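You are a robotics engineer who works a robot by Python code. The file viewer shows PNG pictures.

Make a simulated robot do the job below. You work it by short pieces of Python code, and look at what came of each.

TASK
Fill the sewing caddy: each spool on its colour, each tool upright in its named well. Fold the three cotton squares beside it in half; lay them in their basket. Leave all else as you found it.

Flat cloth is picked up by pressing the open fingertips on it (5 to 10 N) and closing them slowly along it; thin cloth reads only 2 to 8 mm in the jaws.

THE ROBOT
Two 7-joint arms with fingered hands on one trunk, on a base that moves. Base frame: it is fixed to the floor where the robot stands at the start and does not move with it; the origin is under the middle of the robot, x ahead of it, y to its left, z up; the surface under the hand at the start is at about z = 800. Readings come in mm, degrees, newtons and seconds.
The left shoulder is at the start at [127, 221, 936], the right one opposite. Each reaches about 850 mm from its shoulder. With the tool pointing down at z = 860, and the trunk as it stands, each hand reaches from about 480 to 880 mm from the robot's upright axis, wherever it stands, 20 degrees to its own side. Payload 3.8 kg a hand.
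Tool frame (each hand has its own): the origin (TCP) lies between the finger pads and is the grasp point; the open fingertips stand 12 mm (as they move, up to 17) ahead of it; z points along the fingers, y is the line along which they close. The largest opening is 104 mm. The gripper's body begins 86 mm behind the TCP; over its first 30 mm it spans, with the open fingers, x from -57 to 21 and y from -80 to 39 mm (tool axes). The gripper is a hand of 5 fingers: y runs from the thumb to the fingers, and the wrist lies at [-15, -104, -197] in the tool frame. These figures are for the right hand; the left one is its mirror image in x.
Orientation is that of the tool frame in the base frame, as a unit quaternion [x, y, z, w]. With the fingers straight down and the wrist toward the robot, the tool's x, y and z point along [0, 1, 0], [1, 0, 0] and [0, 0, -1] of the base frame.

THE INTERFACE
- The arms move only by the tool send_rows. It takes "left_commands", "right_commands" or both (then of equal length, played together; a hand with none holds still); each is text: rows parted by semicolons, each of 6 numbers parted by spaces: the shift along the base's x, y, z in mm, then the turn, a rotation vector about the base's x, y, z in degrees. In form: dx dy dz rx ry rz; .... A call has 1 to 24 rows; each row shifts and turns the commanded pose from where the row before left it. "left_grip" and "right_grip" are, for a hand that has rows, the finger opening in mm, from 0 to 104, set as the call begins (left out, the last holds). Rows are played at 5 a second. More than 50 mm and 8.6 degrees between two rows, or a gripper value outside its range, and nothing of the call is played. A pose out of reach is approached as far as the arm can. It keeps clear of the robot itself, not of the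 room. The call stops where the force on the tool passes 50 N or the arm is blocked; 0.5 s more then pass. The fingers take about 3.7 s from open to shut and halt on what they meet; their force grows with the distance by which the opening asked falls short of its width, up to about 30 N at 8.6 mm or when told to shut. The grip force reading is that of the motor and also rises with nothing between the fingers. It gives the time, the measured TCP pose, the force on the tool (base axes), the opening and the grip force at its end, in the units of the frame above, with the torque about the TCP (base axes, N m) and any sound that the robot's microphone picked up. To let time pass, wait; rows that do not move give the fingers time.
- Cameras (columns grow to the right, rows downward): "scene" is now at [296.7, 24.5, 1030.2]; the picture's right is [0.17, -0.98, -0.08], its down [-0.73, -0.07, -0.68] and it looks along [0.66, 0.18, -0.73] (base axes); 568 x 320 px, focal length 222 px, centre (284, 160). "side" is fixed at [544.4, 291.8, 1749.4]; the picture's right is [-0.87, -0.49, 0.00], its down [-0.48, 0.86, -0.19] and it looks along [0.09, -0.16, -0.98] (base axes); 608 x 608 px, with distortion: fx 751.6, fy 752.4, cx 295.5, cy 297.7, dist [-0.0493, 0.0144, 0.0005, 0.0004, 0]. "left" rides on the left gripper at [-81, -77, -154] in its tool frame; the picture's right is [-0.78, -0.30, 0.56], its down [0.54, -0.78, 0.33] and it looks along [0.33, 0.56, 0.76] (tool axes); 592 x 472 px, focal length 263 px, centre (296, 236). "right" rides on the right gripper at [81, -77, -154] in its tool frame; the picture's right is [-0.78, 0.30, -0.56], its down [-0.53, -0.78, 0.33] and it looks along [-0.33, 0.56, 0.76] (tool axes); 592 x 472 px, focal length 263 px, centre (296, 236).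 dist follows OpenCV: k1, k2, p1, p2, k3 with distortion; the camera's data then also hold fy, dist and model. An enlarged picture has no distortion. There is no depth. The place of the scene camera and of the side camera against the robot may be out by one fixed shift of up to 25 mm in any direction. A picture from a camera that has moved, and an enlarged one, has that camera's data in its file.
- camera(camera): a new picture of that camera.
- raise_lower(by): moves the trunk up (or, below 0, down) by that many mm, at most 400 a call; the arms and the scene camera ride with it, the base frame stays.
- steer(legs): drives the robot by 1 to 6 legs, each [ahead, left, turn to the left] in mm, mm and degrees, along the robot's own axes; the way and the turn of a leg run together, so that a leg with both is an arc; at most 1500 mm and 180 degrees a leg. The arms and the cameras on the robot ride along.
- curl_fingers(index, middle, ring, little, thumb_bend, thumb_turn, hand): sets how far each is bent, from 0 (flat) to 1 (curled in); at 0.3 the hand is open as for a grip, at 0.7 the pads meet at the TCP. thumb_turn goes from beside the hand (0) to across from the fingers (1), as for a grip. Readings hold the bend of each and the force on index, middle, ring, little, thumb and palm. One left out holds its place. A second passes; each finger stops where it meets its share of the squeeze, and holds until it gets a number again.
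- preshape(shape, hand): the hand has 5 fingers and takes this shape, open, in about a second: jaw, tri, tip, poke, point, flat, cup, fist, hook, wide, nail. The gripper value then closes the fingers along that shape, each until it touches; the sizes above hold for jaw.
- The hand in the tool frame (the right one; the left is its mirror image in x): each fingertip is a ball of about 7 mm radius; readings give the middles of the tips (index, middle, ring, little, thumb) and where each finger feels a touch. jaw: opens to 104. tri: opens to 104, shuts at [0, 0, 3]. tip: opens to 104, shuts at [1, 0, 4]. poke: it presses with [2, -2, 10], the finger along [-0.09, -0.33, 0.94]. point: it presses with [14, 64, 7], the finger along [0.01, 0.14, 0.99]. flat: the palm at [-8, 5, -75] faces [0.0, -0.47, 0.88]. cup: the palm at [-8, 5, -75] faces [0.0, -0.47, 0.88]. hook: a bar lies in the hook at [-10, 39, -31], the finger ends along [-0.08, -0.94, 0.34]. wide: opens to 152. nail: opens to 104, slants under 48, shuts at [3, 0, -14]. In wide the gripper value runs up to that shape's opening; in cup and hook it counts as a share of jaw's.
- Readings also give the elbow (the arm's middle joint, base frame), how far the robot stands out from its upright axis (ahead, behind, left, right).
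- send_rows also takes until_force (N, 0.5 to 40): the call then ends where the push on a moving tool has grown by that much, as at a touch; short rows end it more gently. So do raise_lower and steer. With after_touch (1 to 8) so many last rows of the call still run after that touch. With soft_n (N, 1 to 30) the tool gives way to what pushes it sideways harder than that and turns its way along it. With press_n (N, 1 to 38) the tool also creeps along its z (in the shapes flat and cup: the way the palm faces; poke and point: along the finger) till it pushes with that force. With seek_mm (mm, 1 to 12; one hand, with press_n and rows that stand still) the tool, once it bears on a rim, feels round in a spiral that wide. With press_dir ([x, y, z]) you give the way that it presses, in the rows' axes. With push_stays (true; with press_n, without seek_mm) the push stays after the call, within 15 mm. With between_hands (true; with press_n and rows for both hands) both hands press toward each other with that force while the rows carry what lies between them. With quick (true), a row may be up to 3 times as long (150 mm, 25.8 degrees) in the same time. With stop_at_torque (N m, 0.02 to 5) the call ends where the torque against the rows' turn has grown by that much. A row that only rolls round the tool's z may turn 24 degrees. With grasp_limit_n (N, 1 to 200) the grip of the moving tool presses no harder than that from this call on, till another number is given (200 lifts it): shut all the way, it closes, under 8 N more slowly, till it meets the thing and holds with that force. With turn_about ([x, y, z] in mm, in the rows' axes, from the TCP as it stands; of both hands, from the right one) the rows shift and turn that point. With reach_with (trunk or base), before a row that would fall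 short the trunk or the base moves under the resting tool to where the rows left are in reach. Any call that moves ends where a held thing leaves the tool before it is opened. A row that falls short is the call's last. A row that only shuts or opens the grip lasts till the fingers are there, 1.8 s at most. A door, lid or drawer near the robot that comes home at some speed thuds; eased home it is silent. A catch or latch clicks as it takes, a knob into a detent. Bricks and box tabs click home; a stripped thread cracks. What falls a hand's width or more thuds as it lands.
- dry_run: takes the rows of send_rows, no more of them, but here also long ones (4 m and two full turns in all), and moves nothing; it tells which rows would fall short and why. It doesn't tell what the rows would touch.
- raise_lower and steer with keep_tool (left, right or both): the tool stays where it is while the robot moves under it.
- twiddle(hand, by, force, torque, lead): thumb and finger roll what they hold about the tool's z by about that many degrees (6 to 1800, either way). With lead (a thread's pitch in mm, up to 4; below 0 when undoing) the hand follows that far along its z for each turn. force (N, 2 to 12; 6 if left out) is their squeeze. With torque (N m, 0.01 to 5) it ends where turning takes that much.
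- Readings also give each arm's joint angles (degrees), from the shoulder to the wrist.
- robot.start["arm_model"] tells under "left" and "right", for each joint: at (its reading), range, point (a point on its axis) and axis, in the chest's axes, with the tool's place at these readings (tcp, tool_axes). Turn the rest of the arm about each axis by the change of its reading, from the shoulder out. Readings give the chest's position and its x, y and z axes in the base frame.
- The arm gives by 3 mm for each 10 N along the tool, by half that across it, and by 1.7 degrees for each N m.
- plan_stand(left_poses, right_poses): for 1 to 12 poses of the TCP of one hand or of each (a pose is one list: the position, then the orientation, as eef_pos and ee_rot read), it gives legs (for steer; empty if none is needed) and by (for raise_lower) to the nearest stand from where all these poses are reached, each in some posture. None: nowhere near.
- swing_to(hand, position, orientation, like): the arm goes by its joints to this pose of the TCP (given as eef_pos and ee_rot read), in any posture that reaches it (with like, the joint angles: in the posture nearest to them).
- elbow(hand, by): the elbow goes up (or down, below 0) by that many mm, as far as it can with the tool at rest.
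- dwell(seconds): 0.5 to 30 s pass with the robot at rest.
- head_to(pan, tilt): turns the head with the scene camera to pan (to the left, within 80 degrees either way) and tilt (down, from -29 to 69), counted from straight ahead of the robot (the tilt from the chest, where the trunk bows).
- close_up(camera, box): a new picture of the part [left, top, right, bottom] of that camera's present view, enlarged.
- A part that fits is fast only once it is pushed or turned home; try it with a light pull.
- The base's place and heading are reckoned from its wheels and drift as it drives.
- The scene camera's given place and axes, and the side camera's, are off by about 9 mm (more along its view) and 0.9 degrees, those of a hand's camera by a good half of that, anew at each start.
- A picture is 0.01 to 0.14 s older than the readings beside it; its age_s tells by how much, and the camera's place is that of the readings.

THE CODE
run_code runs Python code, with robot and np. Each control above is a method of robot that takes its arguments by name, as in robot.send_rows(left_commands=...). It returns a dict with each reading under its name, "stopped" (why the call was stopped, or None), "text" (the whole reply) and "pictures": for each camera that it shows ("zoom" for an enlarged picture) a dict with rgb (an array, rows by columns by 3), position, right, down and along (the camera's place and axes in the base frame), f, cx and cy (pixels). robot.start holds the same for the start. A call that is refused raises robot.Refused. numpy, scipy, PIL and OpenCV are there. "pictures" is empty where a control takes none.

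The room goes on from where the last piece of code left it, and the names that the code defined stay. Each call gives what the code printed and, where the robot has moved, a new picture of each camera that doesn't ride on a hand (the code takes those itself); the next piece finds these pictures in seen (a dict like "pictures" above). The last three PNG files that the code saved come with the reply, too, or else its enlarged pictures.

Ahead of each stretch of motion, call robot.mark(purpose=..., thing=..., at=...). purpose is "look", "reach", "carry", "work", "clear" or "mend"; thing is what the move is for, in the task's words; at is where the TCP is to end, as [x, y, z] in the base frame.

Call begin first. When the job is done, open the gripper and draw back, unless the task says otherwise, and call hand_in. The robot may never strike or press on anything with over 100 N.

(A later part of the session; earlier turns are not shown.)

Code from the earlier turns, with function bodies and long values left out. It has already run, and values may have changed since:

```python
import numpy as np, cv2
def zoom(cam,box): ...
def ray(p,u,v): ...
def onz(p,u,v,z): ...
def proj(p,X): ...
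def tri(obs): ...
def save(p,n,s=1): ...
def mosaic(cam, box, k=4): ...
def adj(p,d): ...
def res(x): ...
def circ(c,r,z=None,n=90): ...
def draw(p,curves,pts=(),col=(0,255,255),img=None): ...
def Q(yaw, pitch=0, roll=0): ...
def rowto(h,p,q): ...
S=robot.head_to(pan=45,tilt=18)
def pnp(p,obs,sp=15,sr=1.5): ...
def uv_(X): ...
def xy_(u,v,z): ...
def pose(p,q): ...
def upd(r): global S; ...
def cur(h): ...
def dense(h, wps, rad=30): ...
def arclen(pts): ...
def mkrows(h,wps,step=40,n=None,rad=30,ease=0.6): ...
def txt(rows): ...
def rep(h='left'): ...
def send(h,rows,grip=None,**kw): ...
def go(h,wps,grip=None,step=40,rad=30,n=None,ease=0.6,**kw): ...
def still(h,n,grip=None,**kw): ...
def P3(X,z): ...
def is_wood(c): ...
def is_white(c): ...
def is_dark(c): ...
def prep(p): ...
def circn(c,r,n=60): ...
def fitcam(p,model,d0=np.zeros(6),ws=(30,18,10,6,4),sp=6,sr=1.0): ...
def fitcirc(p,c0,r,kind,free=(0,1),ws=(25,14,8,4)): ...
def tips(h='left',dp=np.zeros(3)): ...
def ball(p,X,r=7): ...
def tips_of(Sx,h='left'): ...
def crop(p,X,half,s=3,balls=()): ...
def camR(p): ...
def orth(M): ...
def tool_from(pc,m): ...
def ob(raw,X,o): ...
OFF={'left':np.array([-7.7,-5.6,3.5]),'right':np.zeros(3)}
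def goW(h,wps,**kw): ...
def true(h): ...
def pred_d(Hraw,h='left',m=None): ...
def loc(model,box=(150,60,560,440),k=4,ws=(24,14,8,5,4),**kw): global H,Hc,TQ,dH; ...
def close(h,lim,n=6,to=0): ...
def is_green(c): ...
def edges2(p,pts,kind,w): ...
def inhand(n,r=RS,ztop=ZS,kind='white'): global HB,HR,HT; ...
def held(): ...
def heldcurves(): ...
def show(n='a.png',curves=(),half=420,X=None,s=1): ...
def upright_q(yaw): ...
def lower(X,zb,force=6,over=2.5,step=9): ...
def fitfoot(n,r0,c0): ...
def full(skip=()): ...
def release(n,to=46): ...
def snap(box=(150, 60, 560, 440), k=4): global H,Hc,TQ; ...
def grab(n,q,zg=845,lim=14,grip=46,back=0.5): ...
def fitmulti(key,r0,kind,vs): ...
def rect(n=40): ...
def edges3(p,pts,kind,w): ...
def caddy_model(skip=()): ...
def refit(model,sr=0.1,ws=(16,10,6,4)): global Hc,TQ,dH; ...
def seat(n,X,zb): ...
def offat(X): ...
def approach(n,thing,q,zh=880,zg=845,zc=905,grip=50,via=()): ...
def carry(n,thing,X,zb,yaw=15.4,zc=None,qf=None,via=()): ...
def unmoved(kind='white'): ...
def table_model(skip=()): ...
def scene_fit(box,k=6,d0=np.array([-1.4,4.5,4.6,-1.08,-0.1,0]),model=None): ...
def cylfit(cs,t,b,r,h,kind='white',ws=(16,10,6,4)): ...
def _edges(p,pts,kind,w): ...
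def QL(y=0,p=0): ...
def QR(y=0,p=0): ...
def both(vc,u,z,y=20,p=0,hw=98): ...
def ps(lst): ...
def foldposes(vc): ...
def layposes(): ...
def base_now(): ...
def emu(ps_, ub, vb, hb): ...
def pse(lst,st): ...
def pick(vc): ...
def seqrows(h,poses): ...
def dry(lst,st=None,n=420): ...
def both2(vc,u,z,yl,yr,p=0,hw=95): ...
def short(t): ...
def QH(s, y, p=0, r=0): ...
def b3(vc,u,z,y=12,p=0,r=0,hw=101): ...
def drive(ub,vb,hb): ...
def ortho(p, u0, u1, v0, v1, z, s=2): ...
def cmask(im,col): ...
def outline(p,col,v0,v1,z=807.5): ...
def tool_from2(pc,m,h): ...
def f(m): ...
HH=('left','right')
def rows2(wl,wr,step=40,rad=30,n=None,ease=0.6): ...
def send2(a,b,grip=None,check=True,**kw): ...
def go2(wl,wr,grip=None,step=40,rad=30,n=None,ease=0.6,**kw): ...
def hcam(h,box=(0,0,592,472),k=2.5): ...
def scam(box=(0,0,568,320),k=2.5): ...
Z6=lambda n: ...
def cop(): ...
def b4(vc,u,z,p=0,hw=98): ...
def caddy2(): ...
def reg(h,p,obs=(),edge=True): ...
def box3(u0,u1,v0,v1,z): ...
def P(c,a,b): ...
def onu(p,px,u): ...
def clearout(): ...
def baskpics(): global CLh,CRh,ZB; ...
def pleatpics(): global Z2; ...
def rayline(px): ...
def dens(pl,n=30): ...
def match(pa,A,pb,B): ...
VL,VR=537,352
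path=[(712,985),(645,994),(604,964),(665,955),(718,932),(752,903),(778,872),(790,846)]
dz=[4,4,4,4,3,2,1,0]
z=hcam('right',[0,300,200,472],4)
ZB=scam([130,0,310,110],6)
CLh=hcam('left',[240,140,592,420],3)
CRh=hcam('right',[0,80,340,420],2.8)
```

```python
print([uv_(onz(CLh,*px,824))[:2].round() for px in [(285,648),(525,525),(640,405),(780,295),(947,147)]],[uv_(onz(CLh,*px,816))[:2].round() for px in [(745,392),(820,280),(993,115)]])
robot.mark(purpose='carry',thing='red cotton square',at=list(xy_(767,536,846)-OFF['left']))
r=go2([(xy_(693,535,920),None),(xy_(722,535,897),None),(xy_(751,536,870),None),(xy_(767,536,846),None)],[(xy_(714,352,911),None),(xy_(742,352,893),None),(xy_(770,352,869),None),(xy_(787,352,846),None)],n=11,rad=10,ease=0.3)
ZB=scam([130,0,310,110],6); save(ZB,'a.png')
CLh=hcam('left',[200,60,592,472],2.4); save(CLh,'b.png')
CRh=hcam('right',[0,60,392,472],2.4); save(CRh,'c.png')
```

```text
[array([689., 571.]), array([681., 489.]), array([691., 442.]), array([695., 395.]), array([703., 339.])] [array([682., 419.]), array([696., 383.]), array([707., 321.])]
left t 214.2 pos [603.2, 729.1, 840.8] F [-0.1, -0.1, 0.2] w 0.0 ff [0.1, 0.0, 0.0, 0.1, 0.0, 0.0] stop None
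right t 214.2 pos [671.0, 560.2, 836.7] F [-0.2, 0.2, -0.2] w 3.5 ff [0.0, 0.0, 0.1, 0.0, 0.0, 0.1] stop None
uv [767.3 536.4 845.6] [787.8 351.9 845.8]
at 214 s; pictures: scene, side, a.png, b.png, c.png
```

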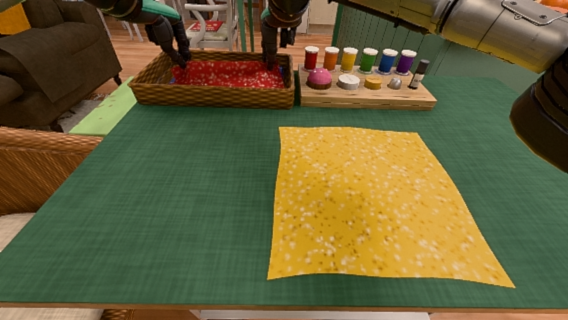

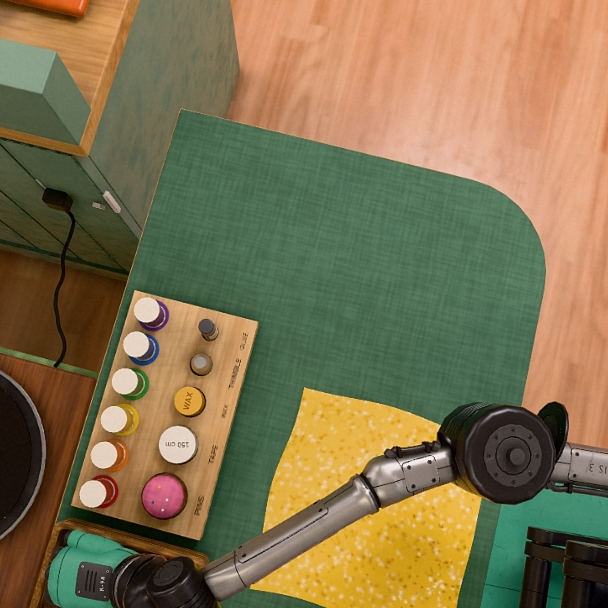

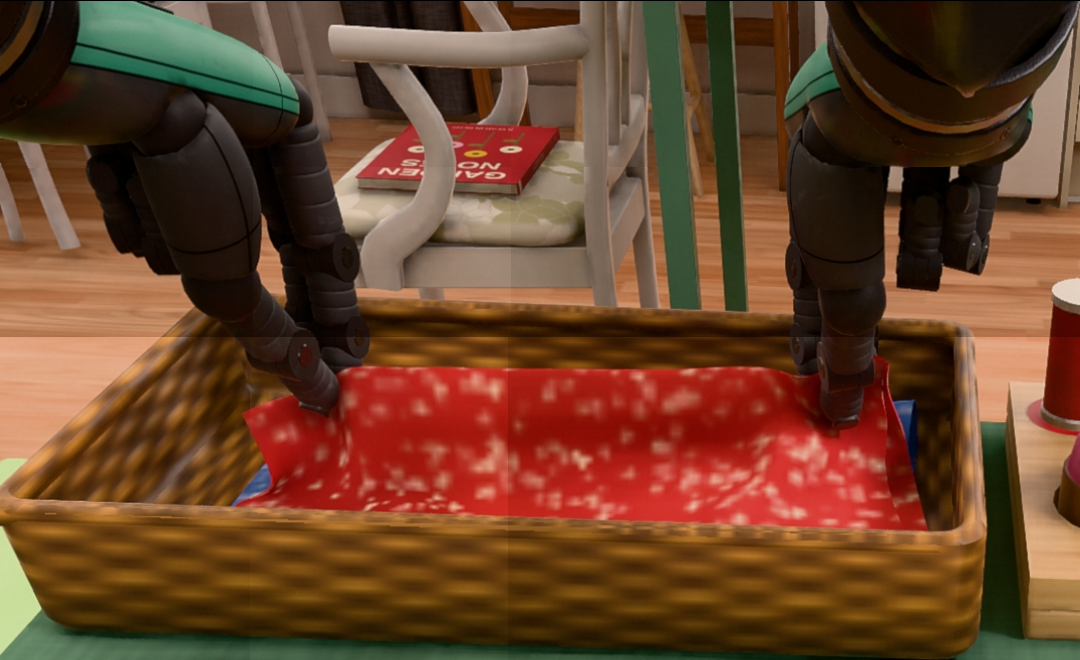

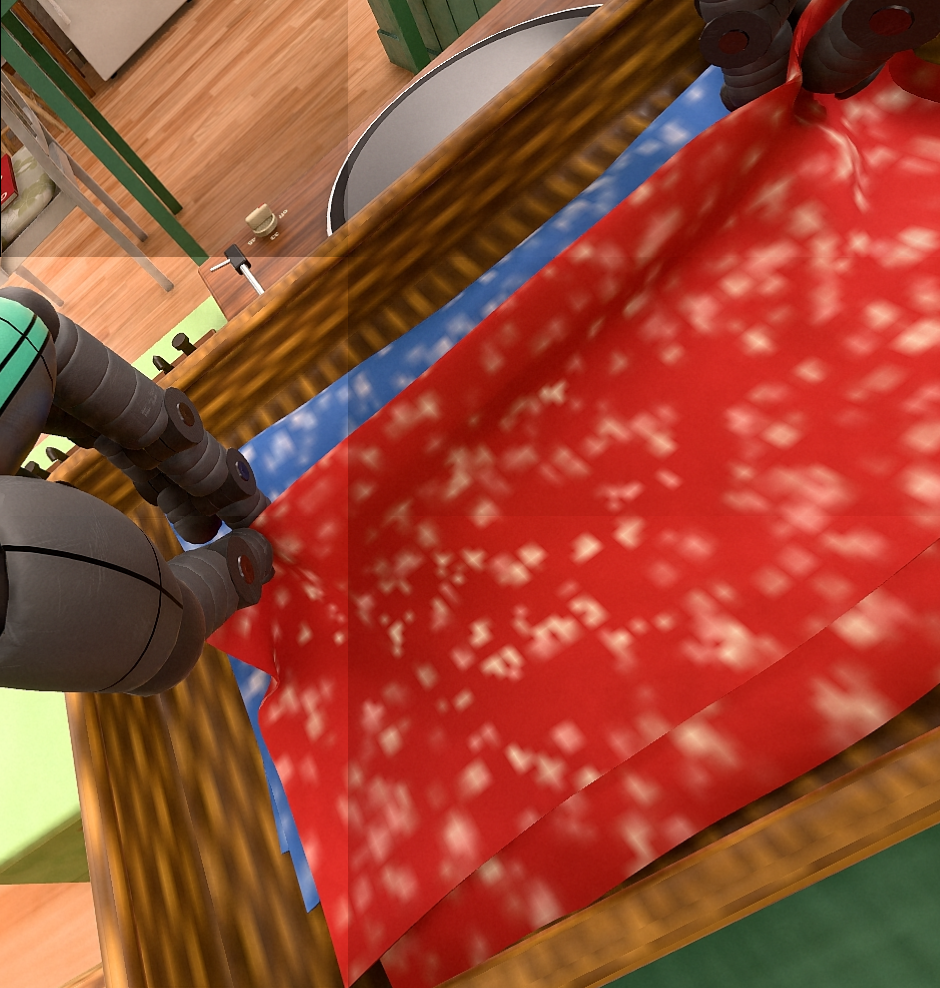

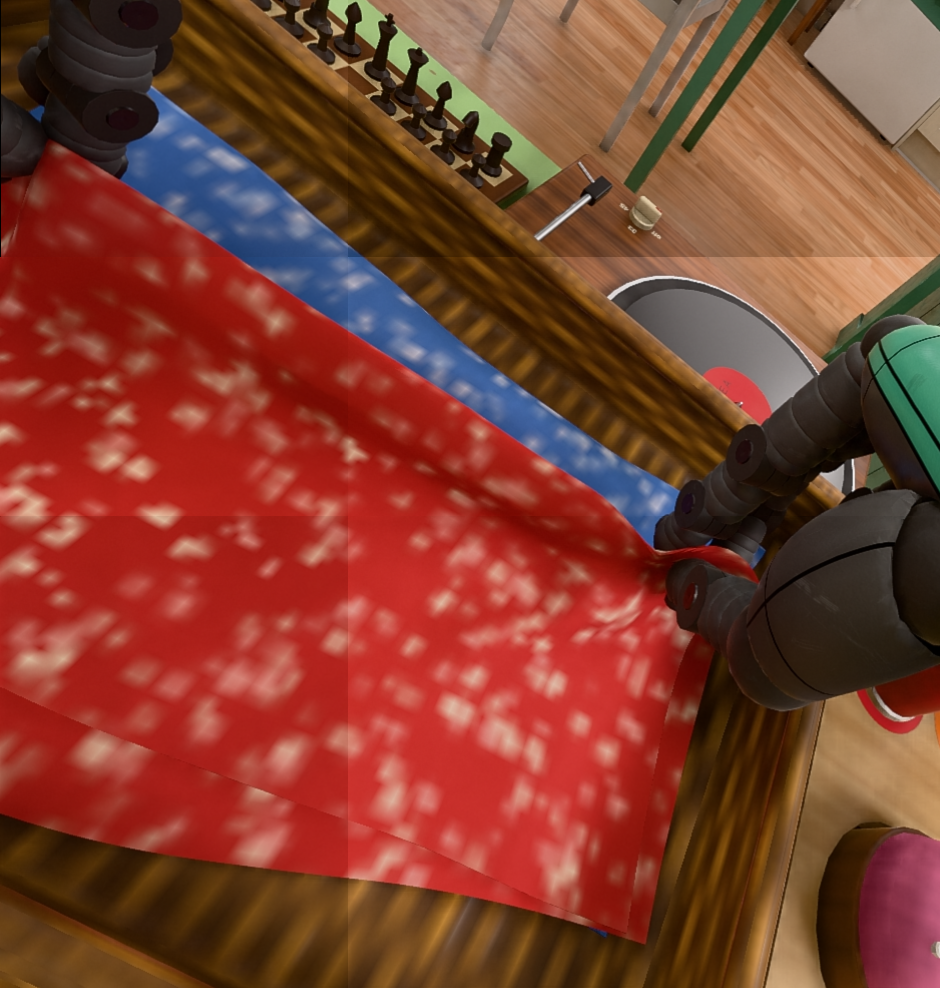

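```python
print('top L',[uv_(onz(CLh,*px,820))[:2].round() for px in [(346,986),(480,865),(700,715),(939,540)]],'low L',[uv_(onz(CLh,*px,816))[:2].round() for px in [(381,960),(393,987),(610,888),(939,685)]])
print('top R',uv_(onz(CRh,627,935,821)),'low R',uv_(onz(CRh,645,943,818)))
robot.mark(purpose='clear',thing='red cotton square',at=list(xy_(775,536,905)-OFF['left']))
send2(Z6(1),Z6(1),grip=18,check=False)
r=go2([(xy_(779,536,864),None),(xy_(775,536,905),None)],[(xy_(791,352,868),None),(xy_(782,352,905),None)],n=4,ease=0.2,rad=10)
baskpics()
```

```text
top L [array([680., 563.]), array([686., 524.]), array([690., 471.]), array([694., 419.])] low L [array([681., 555.]), array([676., 554.]), array([674., 505.]), array([677., 438.])]
top R [704.1 320.6 821. ] low R [704.9 313.6 818. ]
left t 215.4 pos [603.6, 729.2, 841.1] F [0.1, 0.0, 0.2] w 17.2 ff [0.0, 0.1, 0.1, 0.0, 0.0, 0.1] stop None
right t 215.4 pos [671.1, 560.0, 836.8] F [-0.2, 0.1, -0.1] w 17.4 ff [0.0, 0.0, 0.0, 0.0, 0.0, 0.0] stop None
uv [767.7 536.4 845.9] [787.8 351.7 845.9]
left t 216.7 pos [610.1, 730.3, 900.2] F [0.2, 0.3, 0.5] w 16.9 ff [0.1, 0.0, 0.0, 0.0, 0.0, 0.0] stop None
right t 216.7 pos [665.0, 558.8, 895.5] F [-0.2, 0.0, -0.1] w 17.6 ff [0.1, 0.0, 0.0, 0.0, 0.0, 0.0] stop None
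uv [774.3 535.7 905. ] [781.6 352.2 904.6]
at 217 s; pictures: scene, side, a.png, b.png
```

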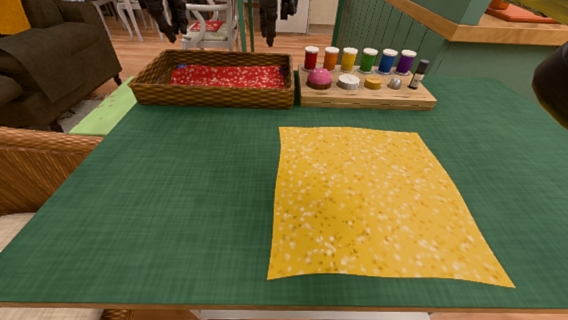

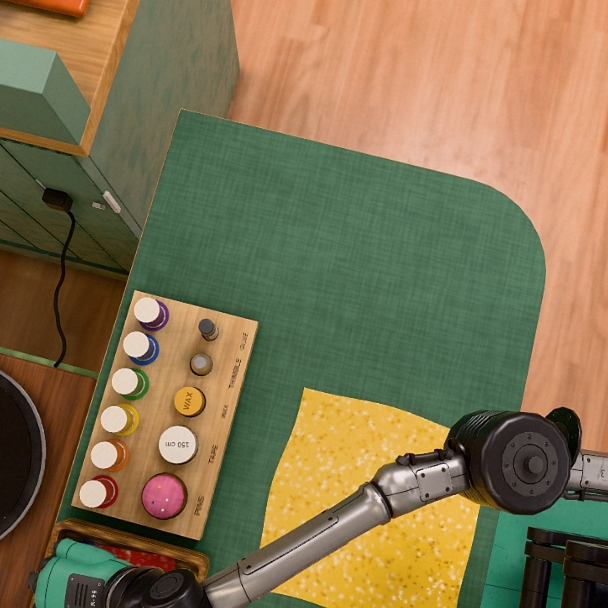

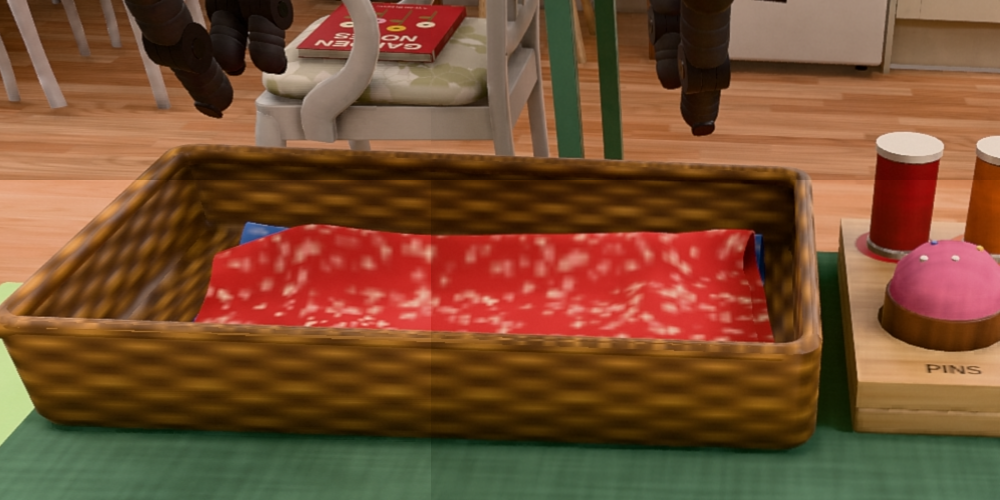

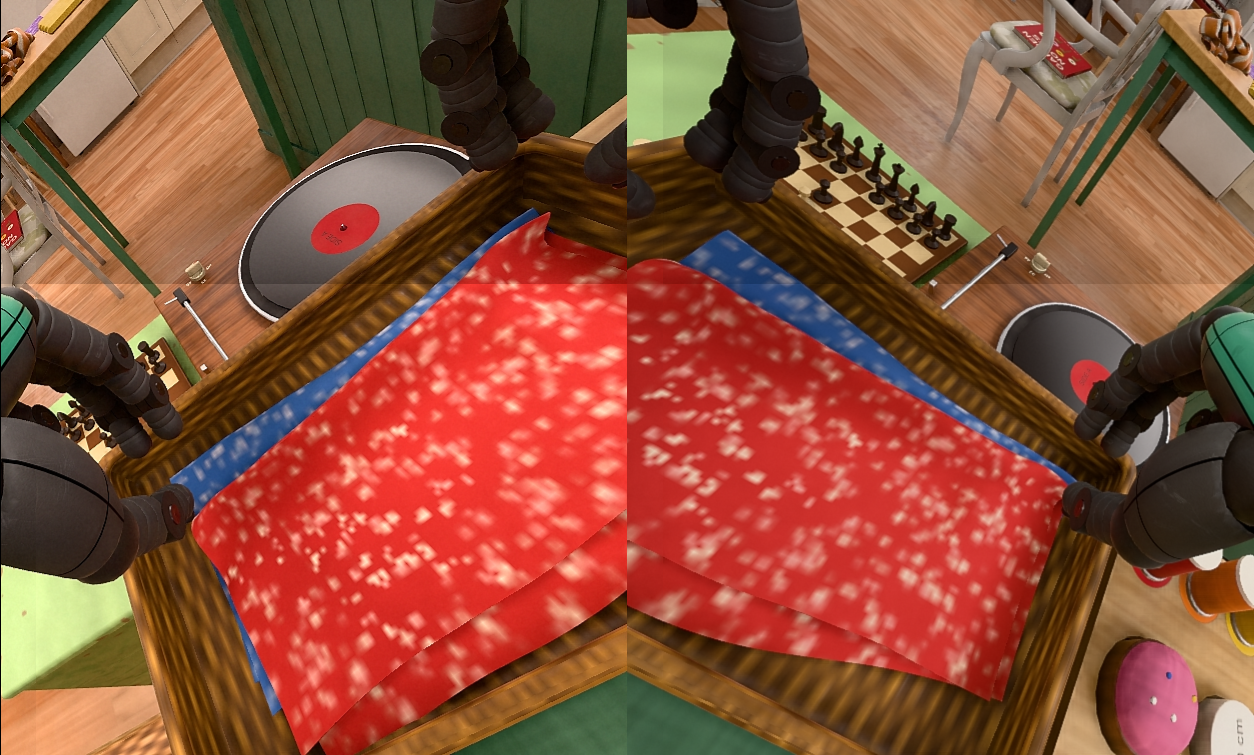

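```python
za=hcam('left',[280,100,592,400],3); zb=hcam('right',[0,120,320,340],3); zs=scam([160,55,300,95],8)
save(za,'a.png'); save(zb,'b.png'); save(zs,'c.png')
Z2=scam([250,110,540,300],3)
im,pl,pr=outline(Z2,'yellow',50,350); print(pl,pr)
```

```text
yellow sides at mid 77.0 327.0 | u range at pinches (np.float64(354.0), np.float64(598.5)) (np.float64(361.5), np.float64(603.5)) middle (np.float64(360.5), np.float64(608.5))
(np.float64(482.5), np.float64(306.0)) (np.float64(476.25), np.float64(98.0))
at 217 s; pictures: a.png, b.png, c.png
```

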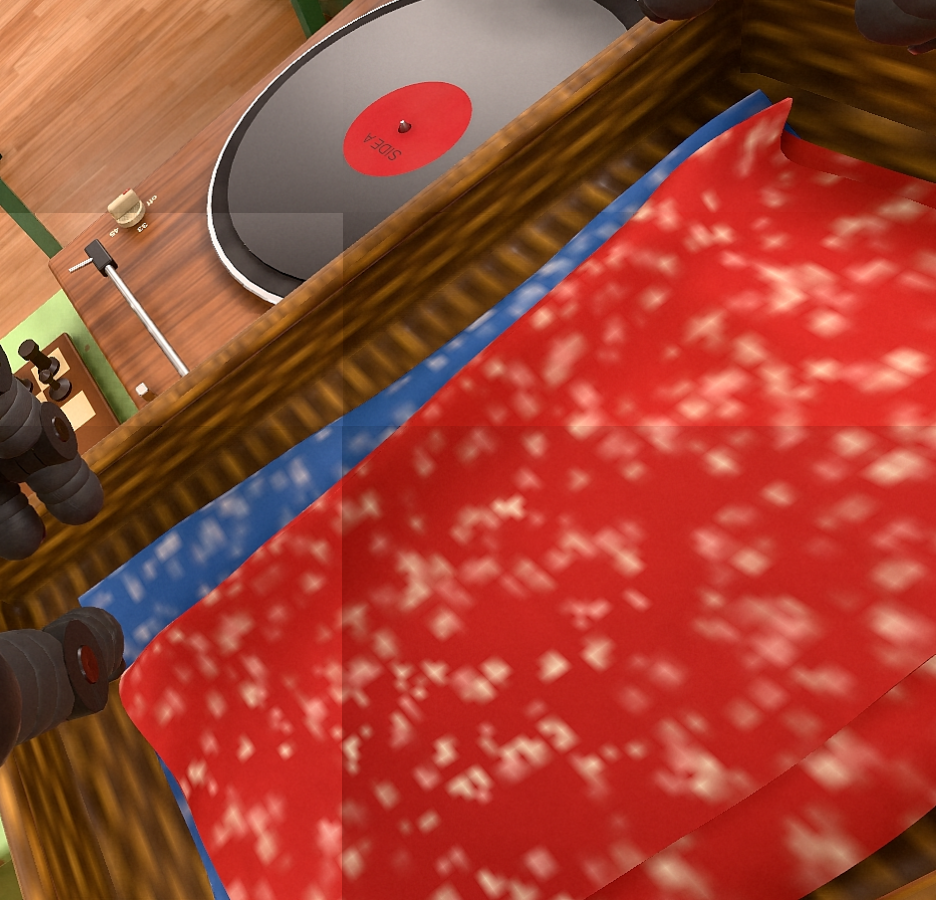

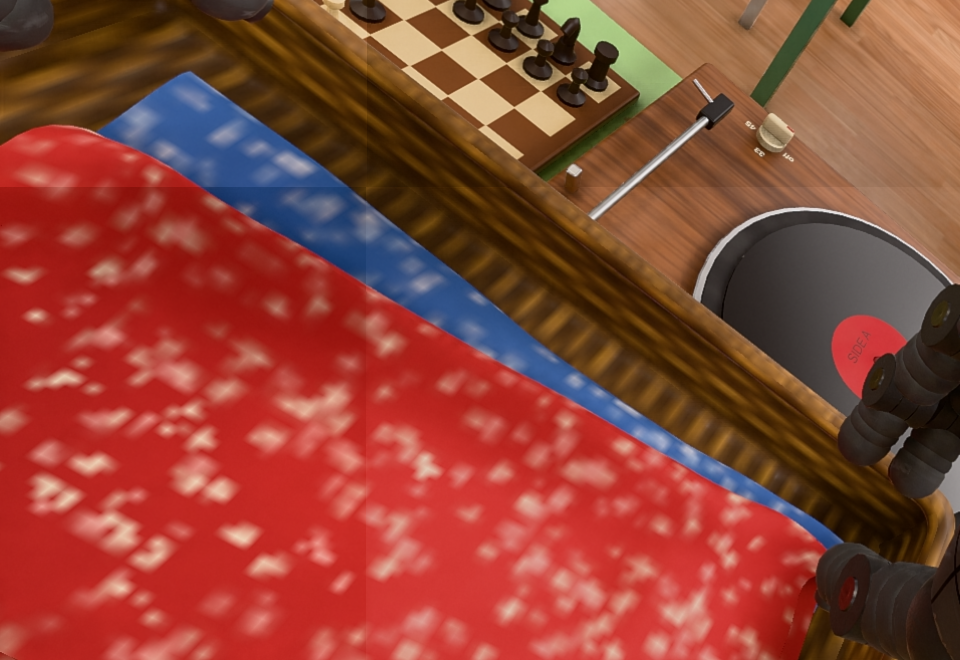

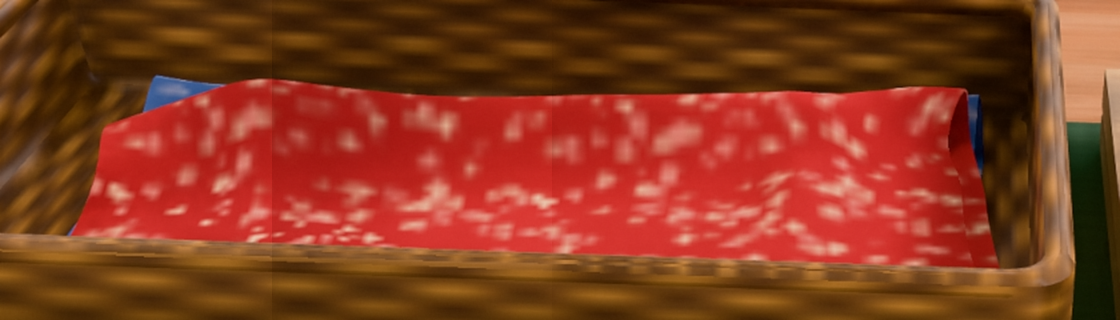

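```python
rS=[(103,128),(180,103),(262,79),(420,95),(600,95),(780,91),(900,89),(965,89)]
rL=[(128,718),(120,680),(160,630),(260,545),(400,428),(520,318),(640,210),(700,150),(792,98)]
print(match(za,rL,zs,rS))
X,e=tri([(za,762,90),(zs,980,96)]); print('blue far right',uv_(X),e)
X,e=tri([(zb,188,71),(zs,156,75)]); print('blue far left',uv_(X),e)
im,uu,vv=ortho(Z2,338,630,50,350,807.5,3)
m=cmask(im,'yellow')>0
for v in range(85,330,15):
    j=np.abs(vv[0]-v).argmin(); u=uu[m[:,j],j]; print(v,round(u.min()),round(u.max()),round((u.min()+u.max())/2,1))
for u in range(370,600,30):
    i=np.abs(uu[:,0]-u).argmin(); v=vv[i,m[i]]; print('u',u,round(v.min()),round(v.max()))
save(im,'a.png')
```

```text
[[775.9 566.  823.5   0.4]
 [789.1 565.4 819.7   0.1]
 [791.7 544.2 826.    0.1]
 [793.  504.1 830.3   0.1]
 [799.5 452.  827.    0.4]
 [805.7 407.9 826.7   0.2]
 [810.7 366.2 827.1   0.1]
 [814.9 344.4 826.7   0.1]
 [808.2 325.5 830.6   0.6]]
blue far right [820.3 321.  823.7] [0.5725612658995033, 0.5725612658997288]
blue far left [818.  567.1 821.8] [1.8099518333940081, 1.8099518333938944]
85 413 599 506.2
100 354 599 476.3
115 356 600 478.0
130 359 601 479.8
145 360 602 481.2
160 361 604 482.3
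175 361 606 483.5
190 361 608 484.3
205 360 609 484.5
220 361 609 484.8
235 362 608 484.8
250 363 606 484.5
265 364 605 484.2
280 364 604 483.7
295 363 604 483.2
310 361 604 482.2
325 358 603 480.7
u 370 87 331
u 400 86 329
u 430 83 329
u 460 79 328
u 490 77 326
u 520 77 323
u 550 79 322
u 580 81 323
at 217 s; pictures: a.png
```

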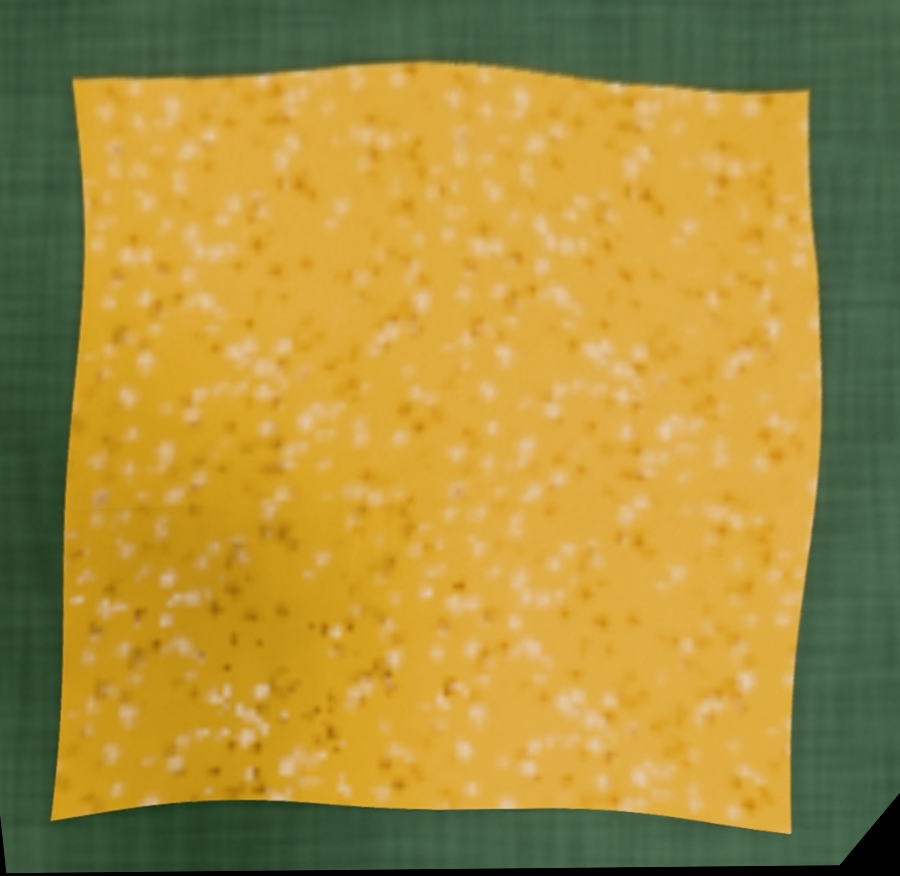

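```python
qL,qR=QH(1,8,-0.8,2.5),QH(-1,8,-0.3,2.5)
PL,PR=(482.5,291),(477.5,105)
robot.mark(purpose='reach',thing='yellow cotton square',at=list(xy_(*PL,821)-OFF['left']))
r=go2([(xy_(645,488,915),None),(xy_(505,315,875),None),(xy_(*PL,836),qL)],[(xy_(645,302,915),None),(xy_(502,129,875),None),(xy_(*PR,836),qR)],grip=64,rad=50,step=38)
CL=hcam('left',[0,0,592,472],1.5); CR=hcam('right',[0,0,592,472],1.5)
ims=[]
for p,h in ((CL,'left'),(CR,'right')):
    im,uu,vv=ortho(p,338,630,50,350,807.5,2.5); im=im.copy()
    for t in tips(h,OFF[h])[[0,1,4]]:
        a=uv_(t); cv2.circle(im,(int((350-a[1])*2.5),int((630-a[0])*2.5)),17,(255,0,255),1)
    for (u,v) in [(604,326),(600,80),(356,333),(352,86)]: cv2.drawMarker(im,(int((350-v)*2.5),int((630-u)*2.5)),(0,255,255),cv2.MARKER_CROSS,14,1)
    ims.append(im); print(h,np.round([uv_(t) for t in tips(h,OFF[h])[[0,1,4]]],1))
save(np.hstack(ims),'a.png')
```

```text
left t 219.9 pos [394.3, 417.4, 830.9] F [0.2, 0.4, 0.2] w 65.6 ff [0.0, 0.0, 0.0, 0.1, 0.0, 0.0] stop None
right t 219.9 pos [437.3, 239.9, 826.8] F [0.0, 0.0, -0.2] w 64.7 ff [0.0, 0.0, 0.0, 0.0, 0.1, 0.0] stop None
uv [483.1 291.4 835.7] [477.4 105.2 835.9]
left [[520.5 276.9 831.9]
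 [522.8 295.1 831. ]
 [443.1 296.9 832.7]]
right [[514.9 119.4 832. ]
 [516.6 102.8 831.4]
 [437.6 100.1 833.2]]
at 220 s; pictures: scene, side, a.png
```

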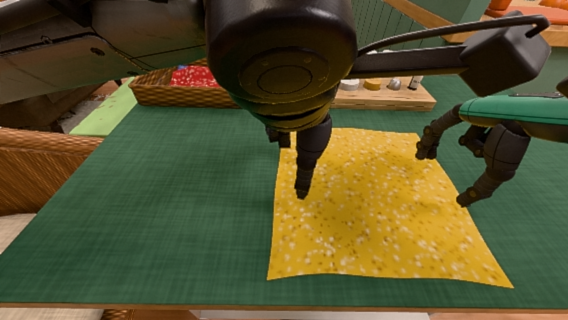

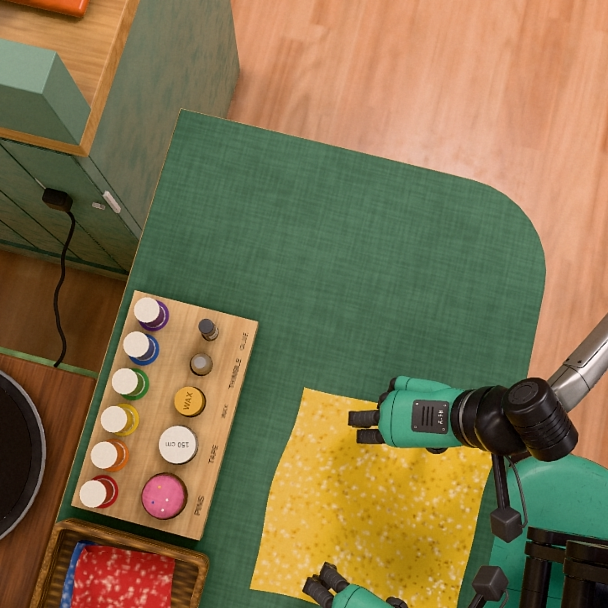

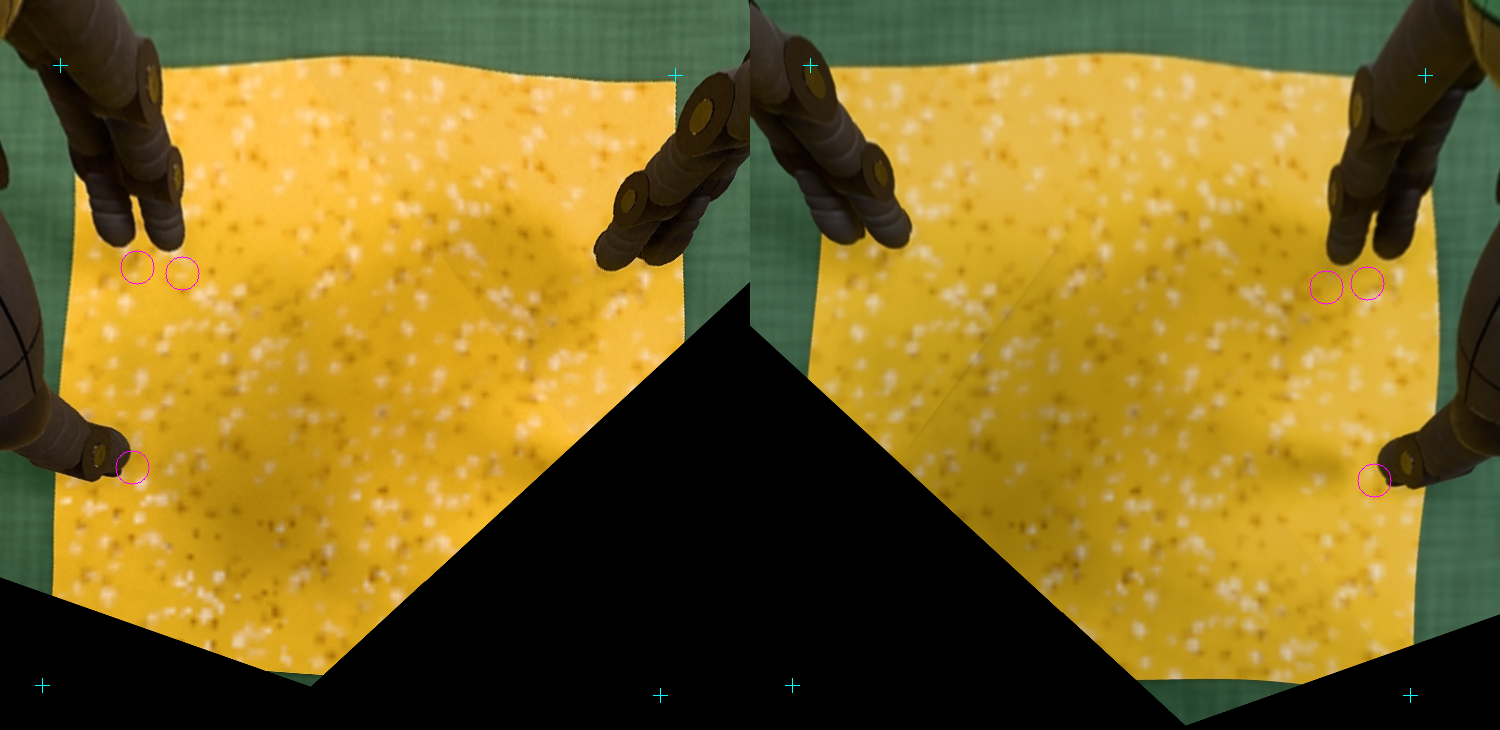

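```python
robot.mark(purpose='work',thing='yellow cotton square',at=list(xy_(*PL,812)-OFF['left']))
r=go2([(xy_(481.5,291,819),qL)],[(xy_(477,105,819),qR)],n=2,ease=0.2)
r=send2(Z6(5),Z6(5),check=False,press_n=7); cop()
for h in HH: print(h,np.round([uv_(t) for t in tips(h,OFF[h])[[0,1,4]]],1),S[h+'_finger_force'])
```

```text
left t 220.8 pos [392.7, 415.9, 814.8] F [0.2, 0.0, 0.5] w 65.6 ff [0.0, 0.0, 0.0, 0.0, 0.0, 0.0] stop None
right t 220.8 pos [436.3, 239.8, 810.2] F [-0.3, 0.1, 0.8] w 64.7 ff [0.0, 0.0, 0.0, 0.1, 0.0, 0.1] stop None
uv [481.2 290.4 819.6] [476.4 105.4 819.3]
left t 222.3 pos [392.3, 416.6, 810.3] F [-0.6, 1.3, 6.8] w 62.3 ff [0.1, 1.1, 0.0, 0.1, 0.0, 0.0] stop None
right t 222.3 pos [436.2, 240.2, 809.8] F [-0.6, -0.4, 7.5] w 64.7 ff [0.1, 0.0, 0.0, 0.0, 0.1, 0.1] stop None
uv [481.  291.1 815.1] [476.4 105.8 818.9]
left F [-0.6  1.3  6.8] bears at [35.1  5.6] [None, [12.7, 38.0, 12.7], None, None, None]
right F [-0.6 -0.4  7.5] bears at [-0.8 -8.1] 
left [[518.3 276.6 811.6]
 [519.8 294.7 811. ]
 [441.  296.7 811.8]] 0.0
right [[513.9 120.  815.2]
 [516.3 102.2 814.5]
 [436.7 100.7 816.1]] 0.1
at 222 s; pictures: scene, side
```

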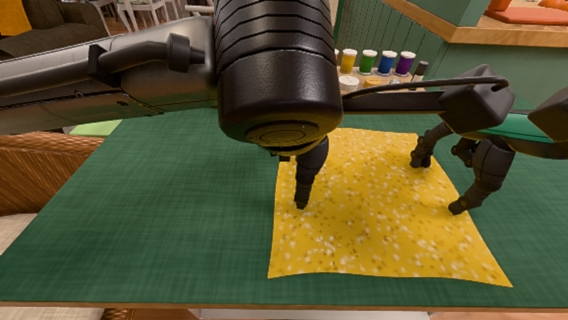

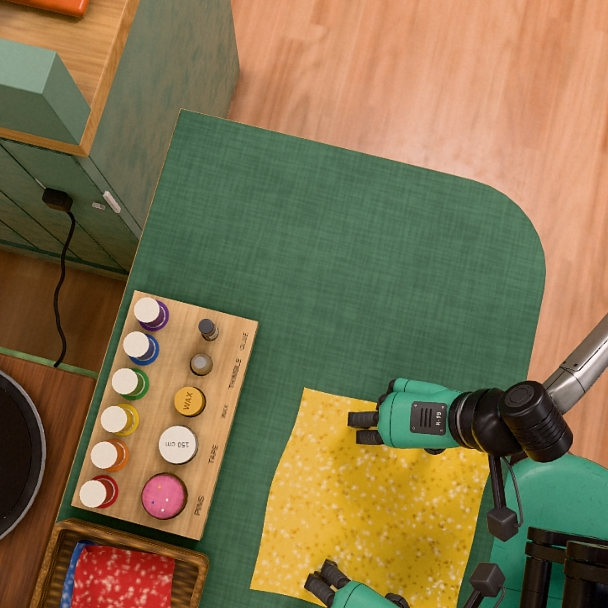

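```python
qn=QH(1,8,0.3,1.2); dq=(qn*qL.inv()).as_rotvec(degrees=True); print(dq)
a=np.zeros((4,6)); a[0,3:]=dq/2; a[1,3:]=dq/2
r=send2(a,Z6(4),check=False,press_n=7); cop(); qL=qn
for h in HH: print(h,np.round([uv_(t) for t in tips(h,OFF[h])[[0,1,4]]],1))
```

```text
[ 1.5 -0.7 -0. ]
left t 223.6 pos [392.3, 416.3, 810.6] F [0.6, -0.1, 7.3] w 63.6 ff [0.0, 0.0, 0.0, 0.0, 0.0, 0.0] stop None
right t 223.6 pos [436.3, 240.4, 809.6] F [-0.5, 0.8, 7.2] w 61.8 ff [0.0, 0.1, 0.0, 0.0, 0.1, 0.0] stop None
uv [480.9 290.9 815.4] [476.6 105.9 818.7]
left F [ 0.6 -0.1  7.3] bears at [-29.2   2.4] 
right F [-0.5  0.8  7.2] bears at [-9.3 -7.5] 
left [[518.4 276.5 812.1]
 [521.7 294.5 811.4]
 [442.4 296.  811.8]]
right [[514.1 120.2 815.2]
 [516.5 102.3 814.5]
 [438.  100.7 815.9]]
at 224 s; pictures: scene, side
```

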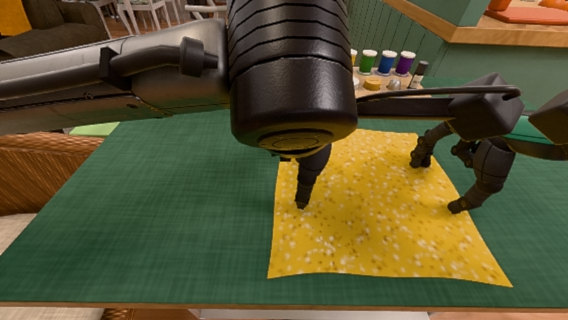

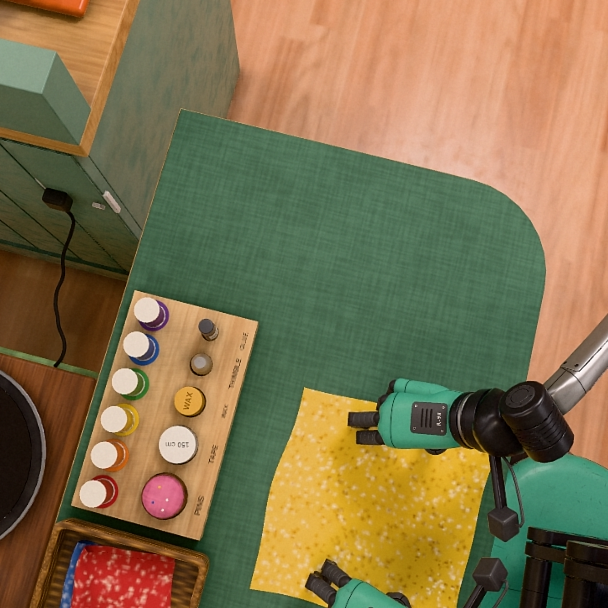

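```python
qn=QH(1,8,-0.25,1.2); dq=(qn*qL.inv()).as_rotvec(degrees=True)
a=np.zeros((6,6)); a[0,3:]=dq
r=send2(a,Z6(6),grip=36,check=False,press_n=7,grasp_limit_n=25); cop(); qL=qn
for h in HH: print(h,np.round([uv_(t) for t in tips(h,OFF[h])[[0,1,4]]],1))
Z2=scam([250,110,540,300],3.6); save(Z2,'a.png'); save(np.hstack([zoom('left',[200,150,440,390])['rgb'],zoom('right',[160,150,400,390])['rgb']]),'b.png',1.3)
im,uu,vv=ortho(Z2,338,630,50,350,807.5,3); m=cmask(im,'yellow')>0
for v in (100,130,205,280,310):
    j=np.abs(vv[0]-v).argmin(); u=uu[m[:,j],j]; print(v,round(u.min()),round(u.max()))
```

```text
left t 225.3 pos [392.0, 416.3, 810.1] F [0.8, -0.7, 6.4] w 35.0 ff [0.0, 0.0, 0.1, 0.0, 0.8, 0.0] stop stopped in row 6 (right hand): the held thing left the tool; the commanded pose is now the measured one
right t 225.3 pos [437.2, 240.5, 810.2] F [1.3, 1.1, 6.8] w 35.6 ff [0.0, 0.0, 0.1, 0.1, 0.0, 0.0] stop stopped in row 6 (right hand): the held thing left the tool; the commanded pose is now the measured one
uv [480.6 290.9 814.9] [477.5 105.8 819.3]
left F [ 0.8 -0.7  6.4] bears at [-9.   2.5] [None, None, None, None, [-4.2, -28.4, 11.8]]
right F [1.3 1.1 6.8] bears at [-14.7  -3.6] 
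left [[505.4 278.2 811.2]
 [506.3 296.1 810.5]
 [456.9 294.5 811.6]]
right [[503.3 118.5 815.8]
 [504.2 100.9 815. ]
 [451.3 102.5 816.5]]
100 466 592
130 458 593
205 479 598
Traceback (most recent call last):
  File "code104", line 8, in <module>
    j=np.abs(vv[0]-v).argmin(); u=uu[m[:,j],j]; print(v,round(u.min()),round(u.max()))
                                                              ~~~~~^^
ValueError: zero-size array to reduction operation minimum which has no identity
at 226 s; pictures: scene, side, a.png, b.png
```

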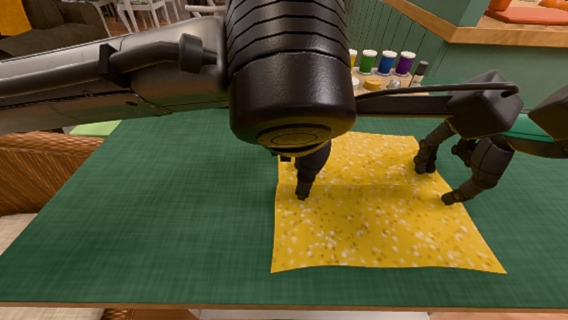

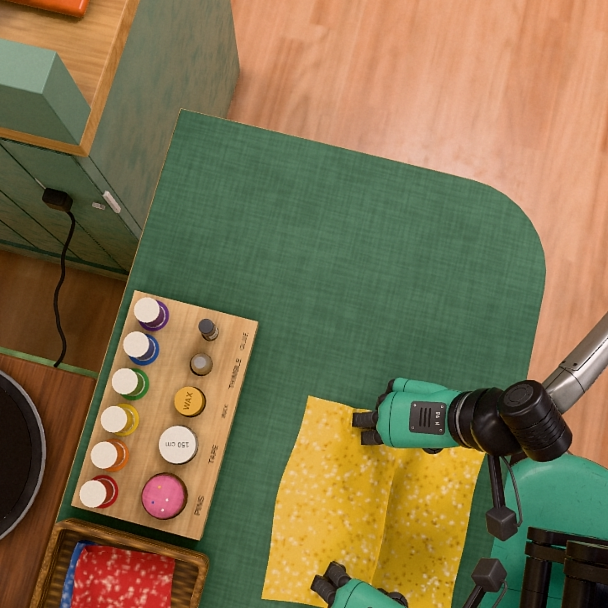

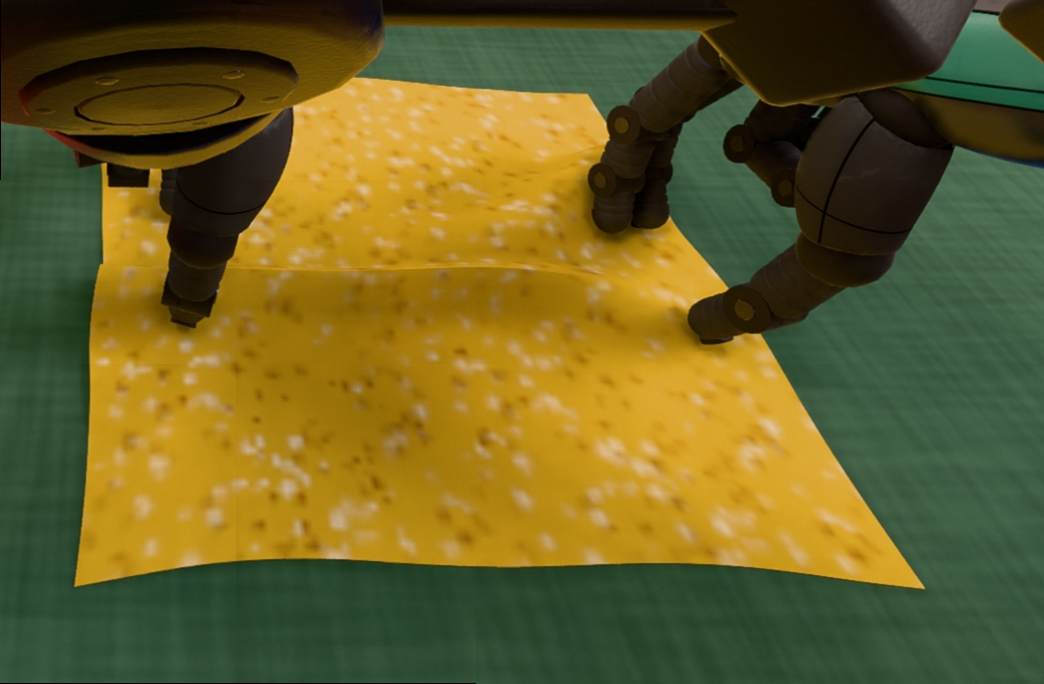

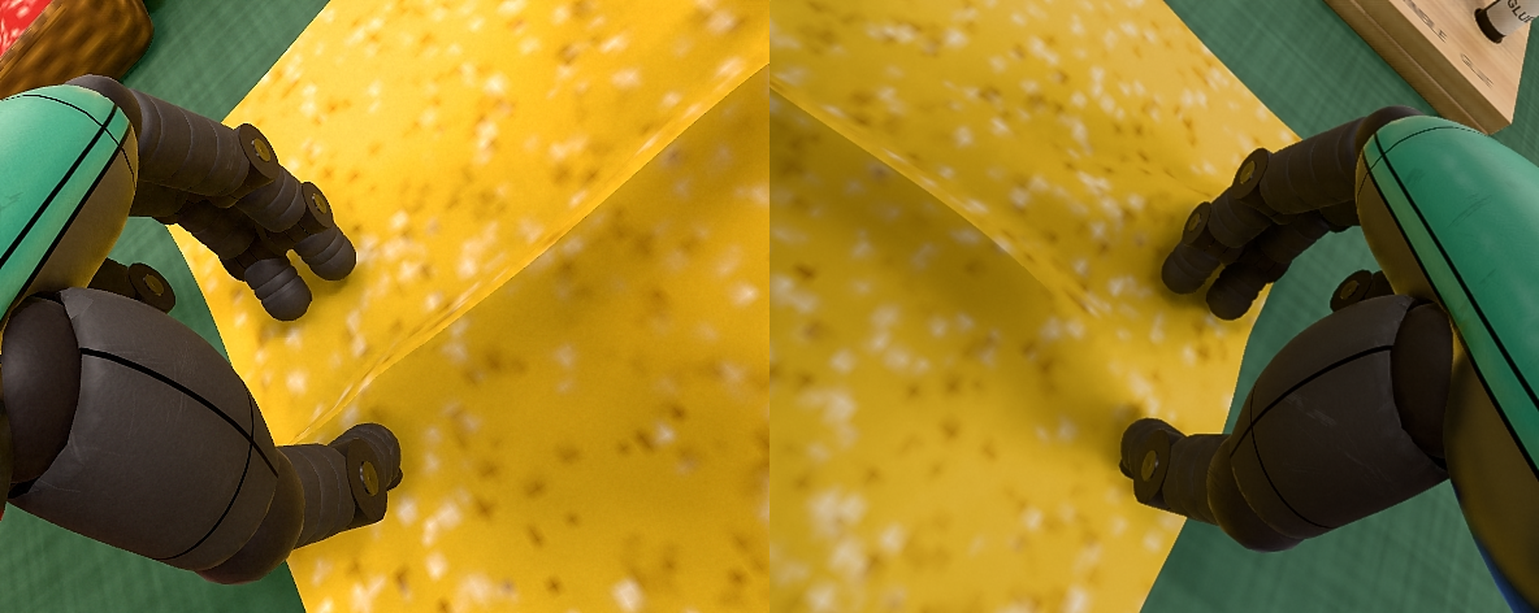

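```python
CL=hcam('left',[0,0,592,472],1.5); CR=hcam('right',[0,0,592,472],1.5); ims=[]
for p in (Z2,CR):
    im,uu,vv=ortho(p,338,630,50,350,807.5,2.5); im=im.copy()
    for h in HH:
      for t in tips(h,OFF[h])[[0,1,4]]:
        a=uv_(t); cv2.circle(im,(int((350-a[1])*2.5),int((630-a[0])*2.5)),17,(255,0,255),1)
    for (u,v) in [(604,326),(600,80),(356,333),(352,86)]: cv2.drawMarker(im,(int((350-v)*2.5),int((630-u)*2.5)),(0,255,255),cv2.MARKER_CROSS,14,1)
    ims.append(im)
save(np.hstack(ims),'a.png')
for px in [(76,585),(924,588),(588,94)]: print(uv_(onz(Z2,*px,807.5)))
save(hcam('left',[400,100,592,300],4),'b.png')
save(mosaic('side',(250,370,500,608),4),'c.png')
```

```text
[363.  329.8 807.5]
[365.4  83.6 807.5]
[592.3  88.5 807.5]
at 226 s; pictures: a.png, b.png, c.png
```

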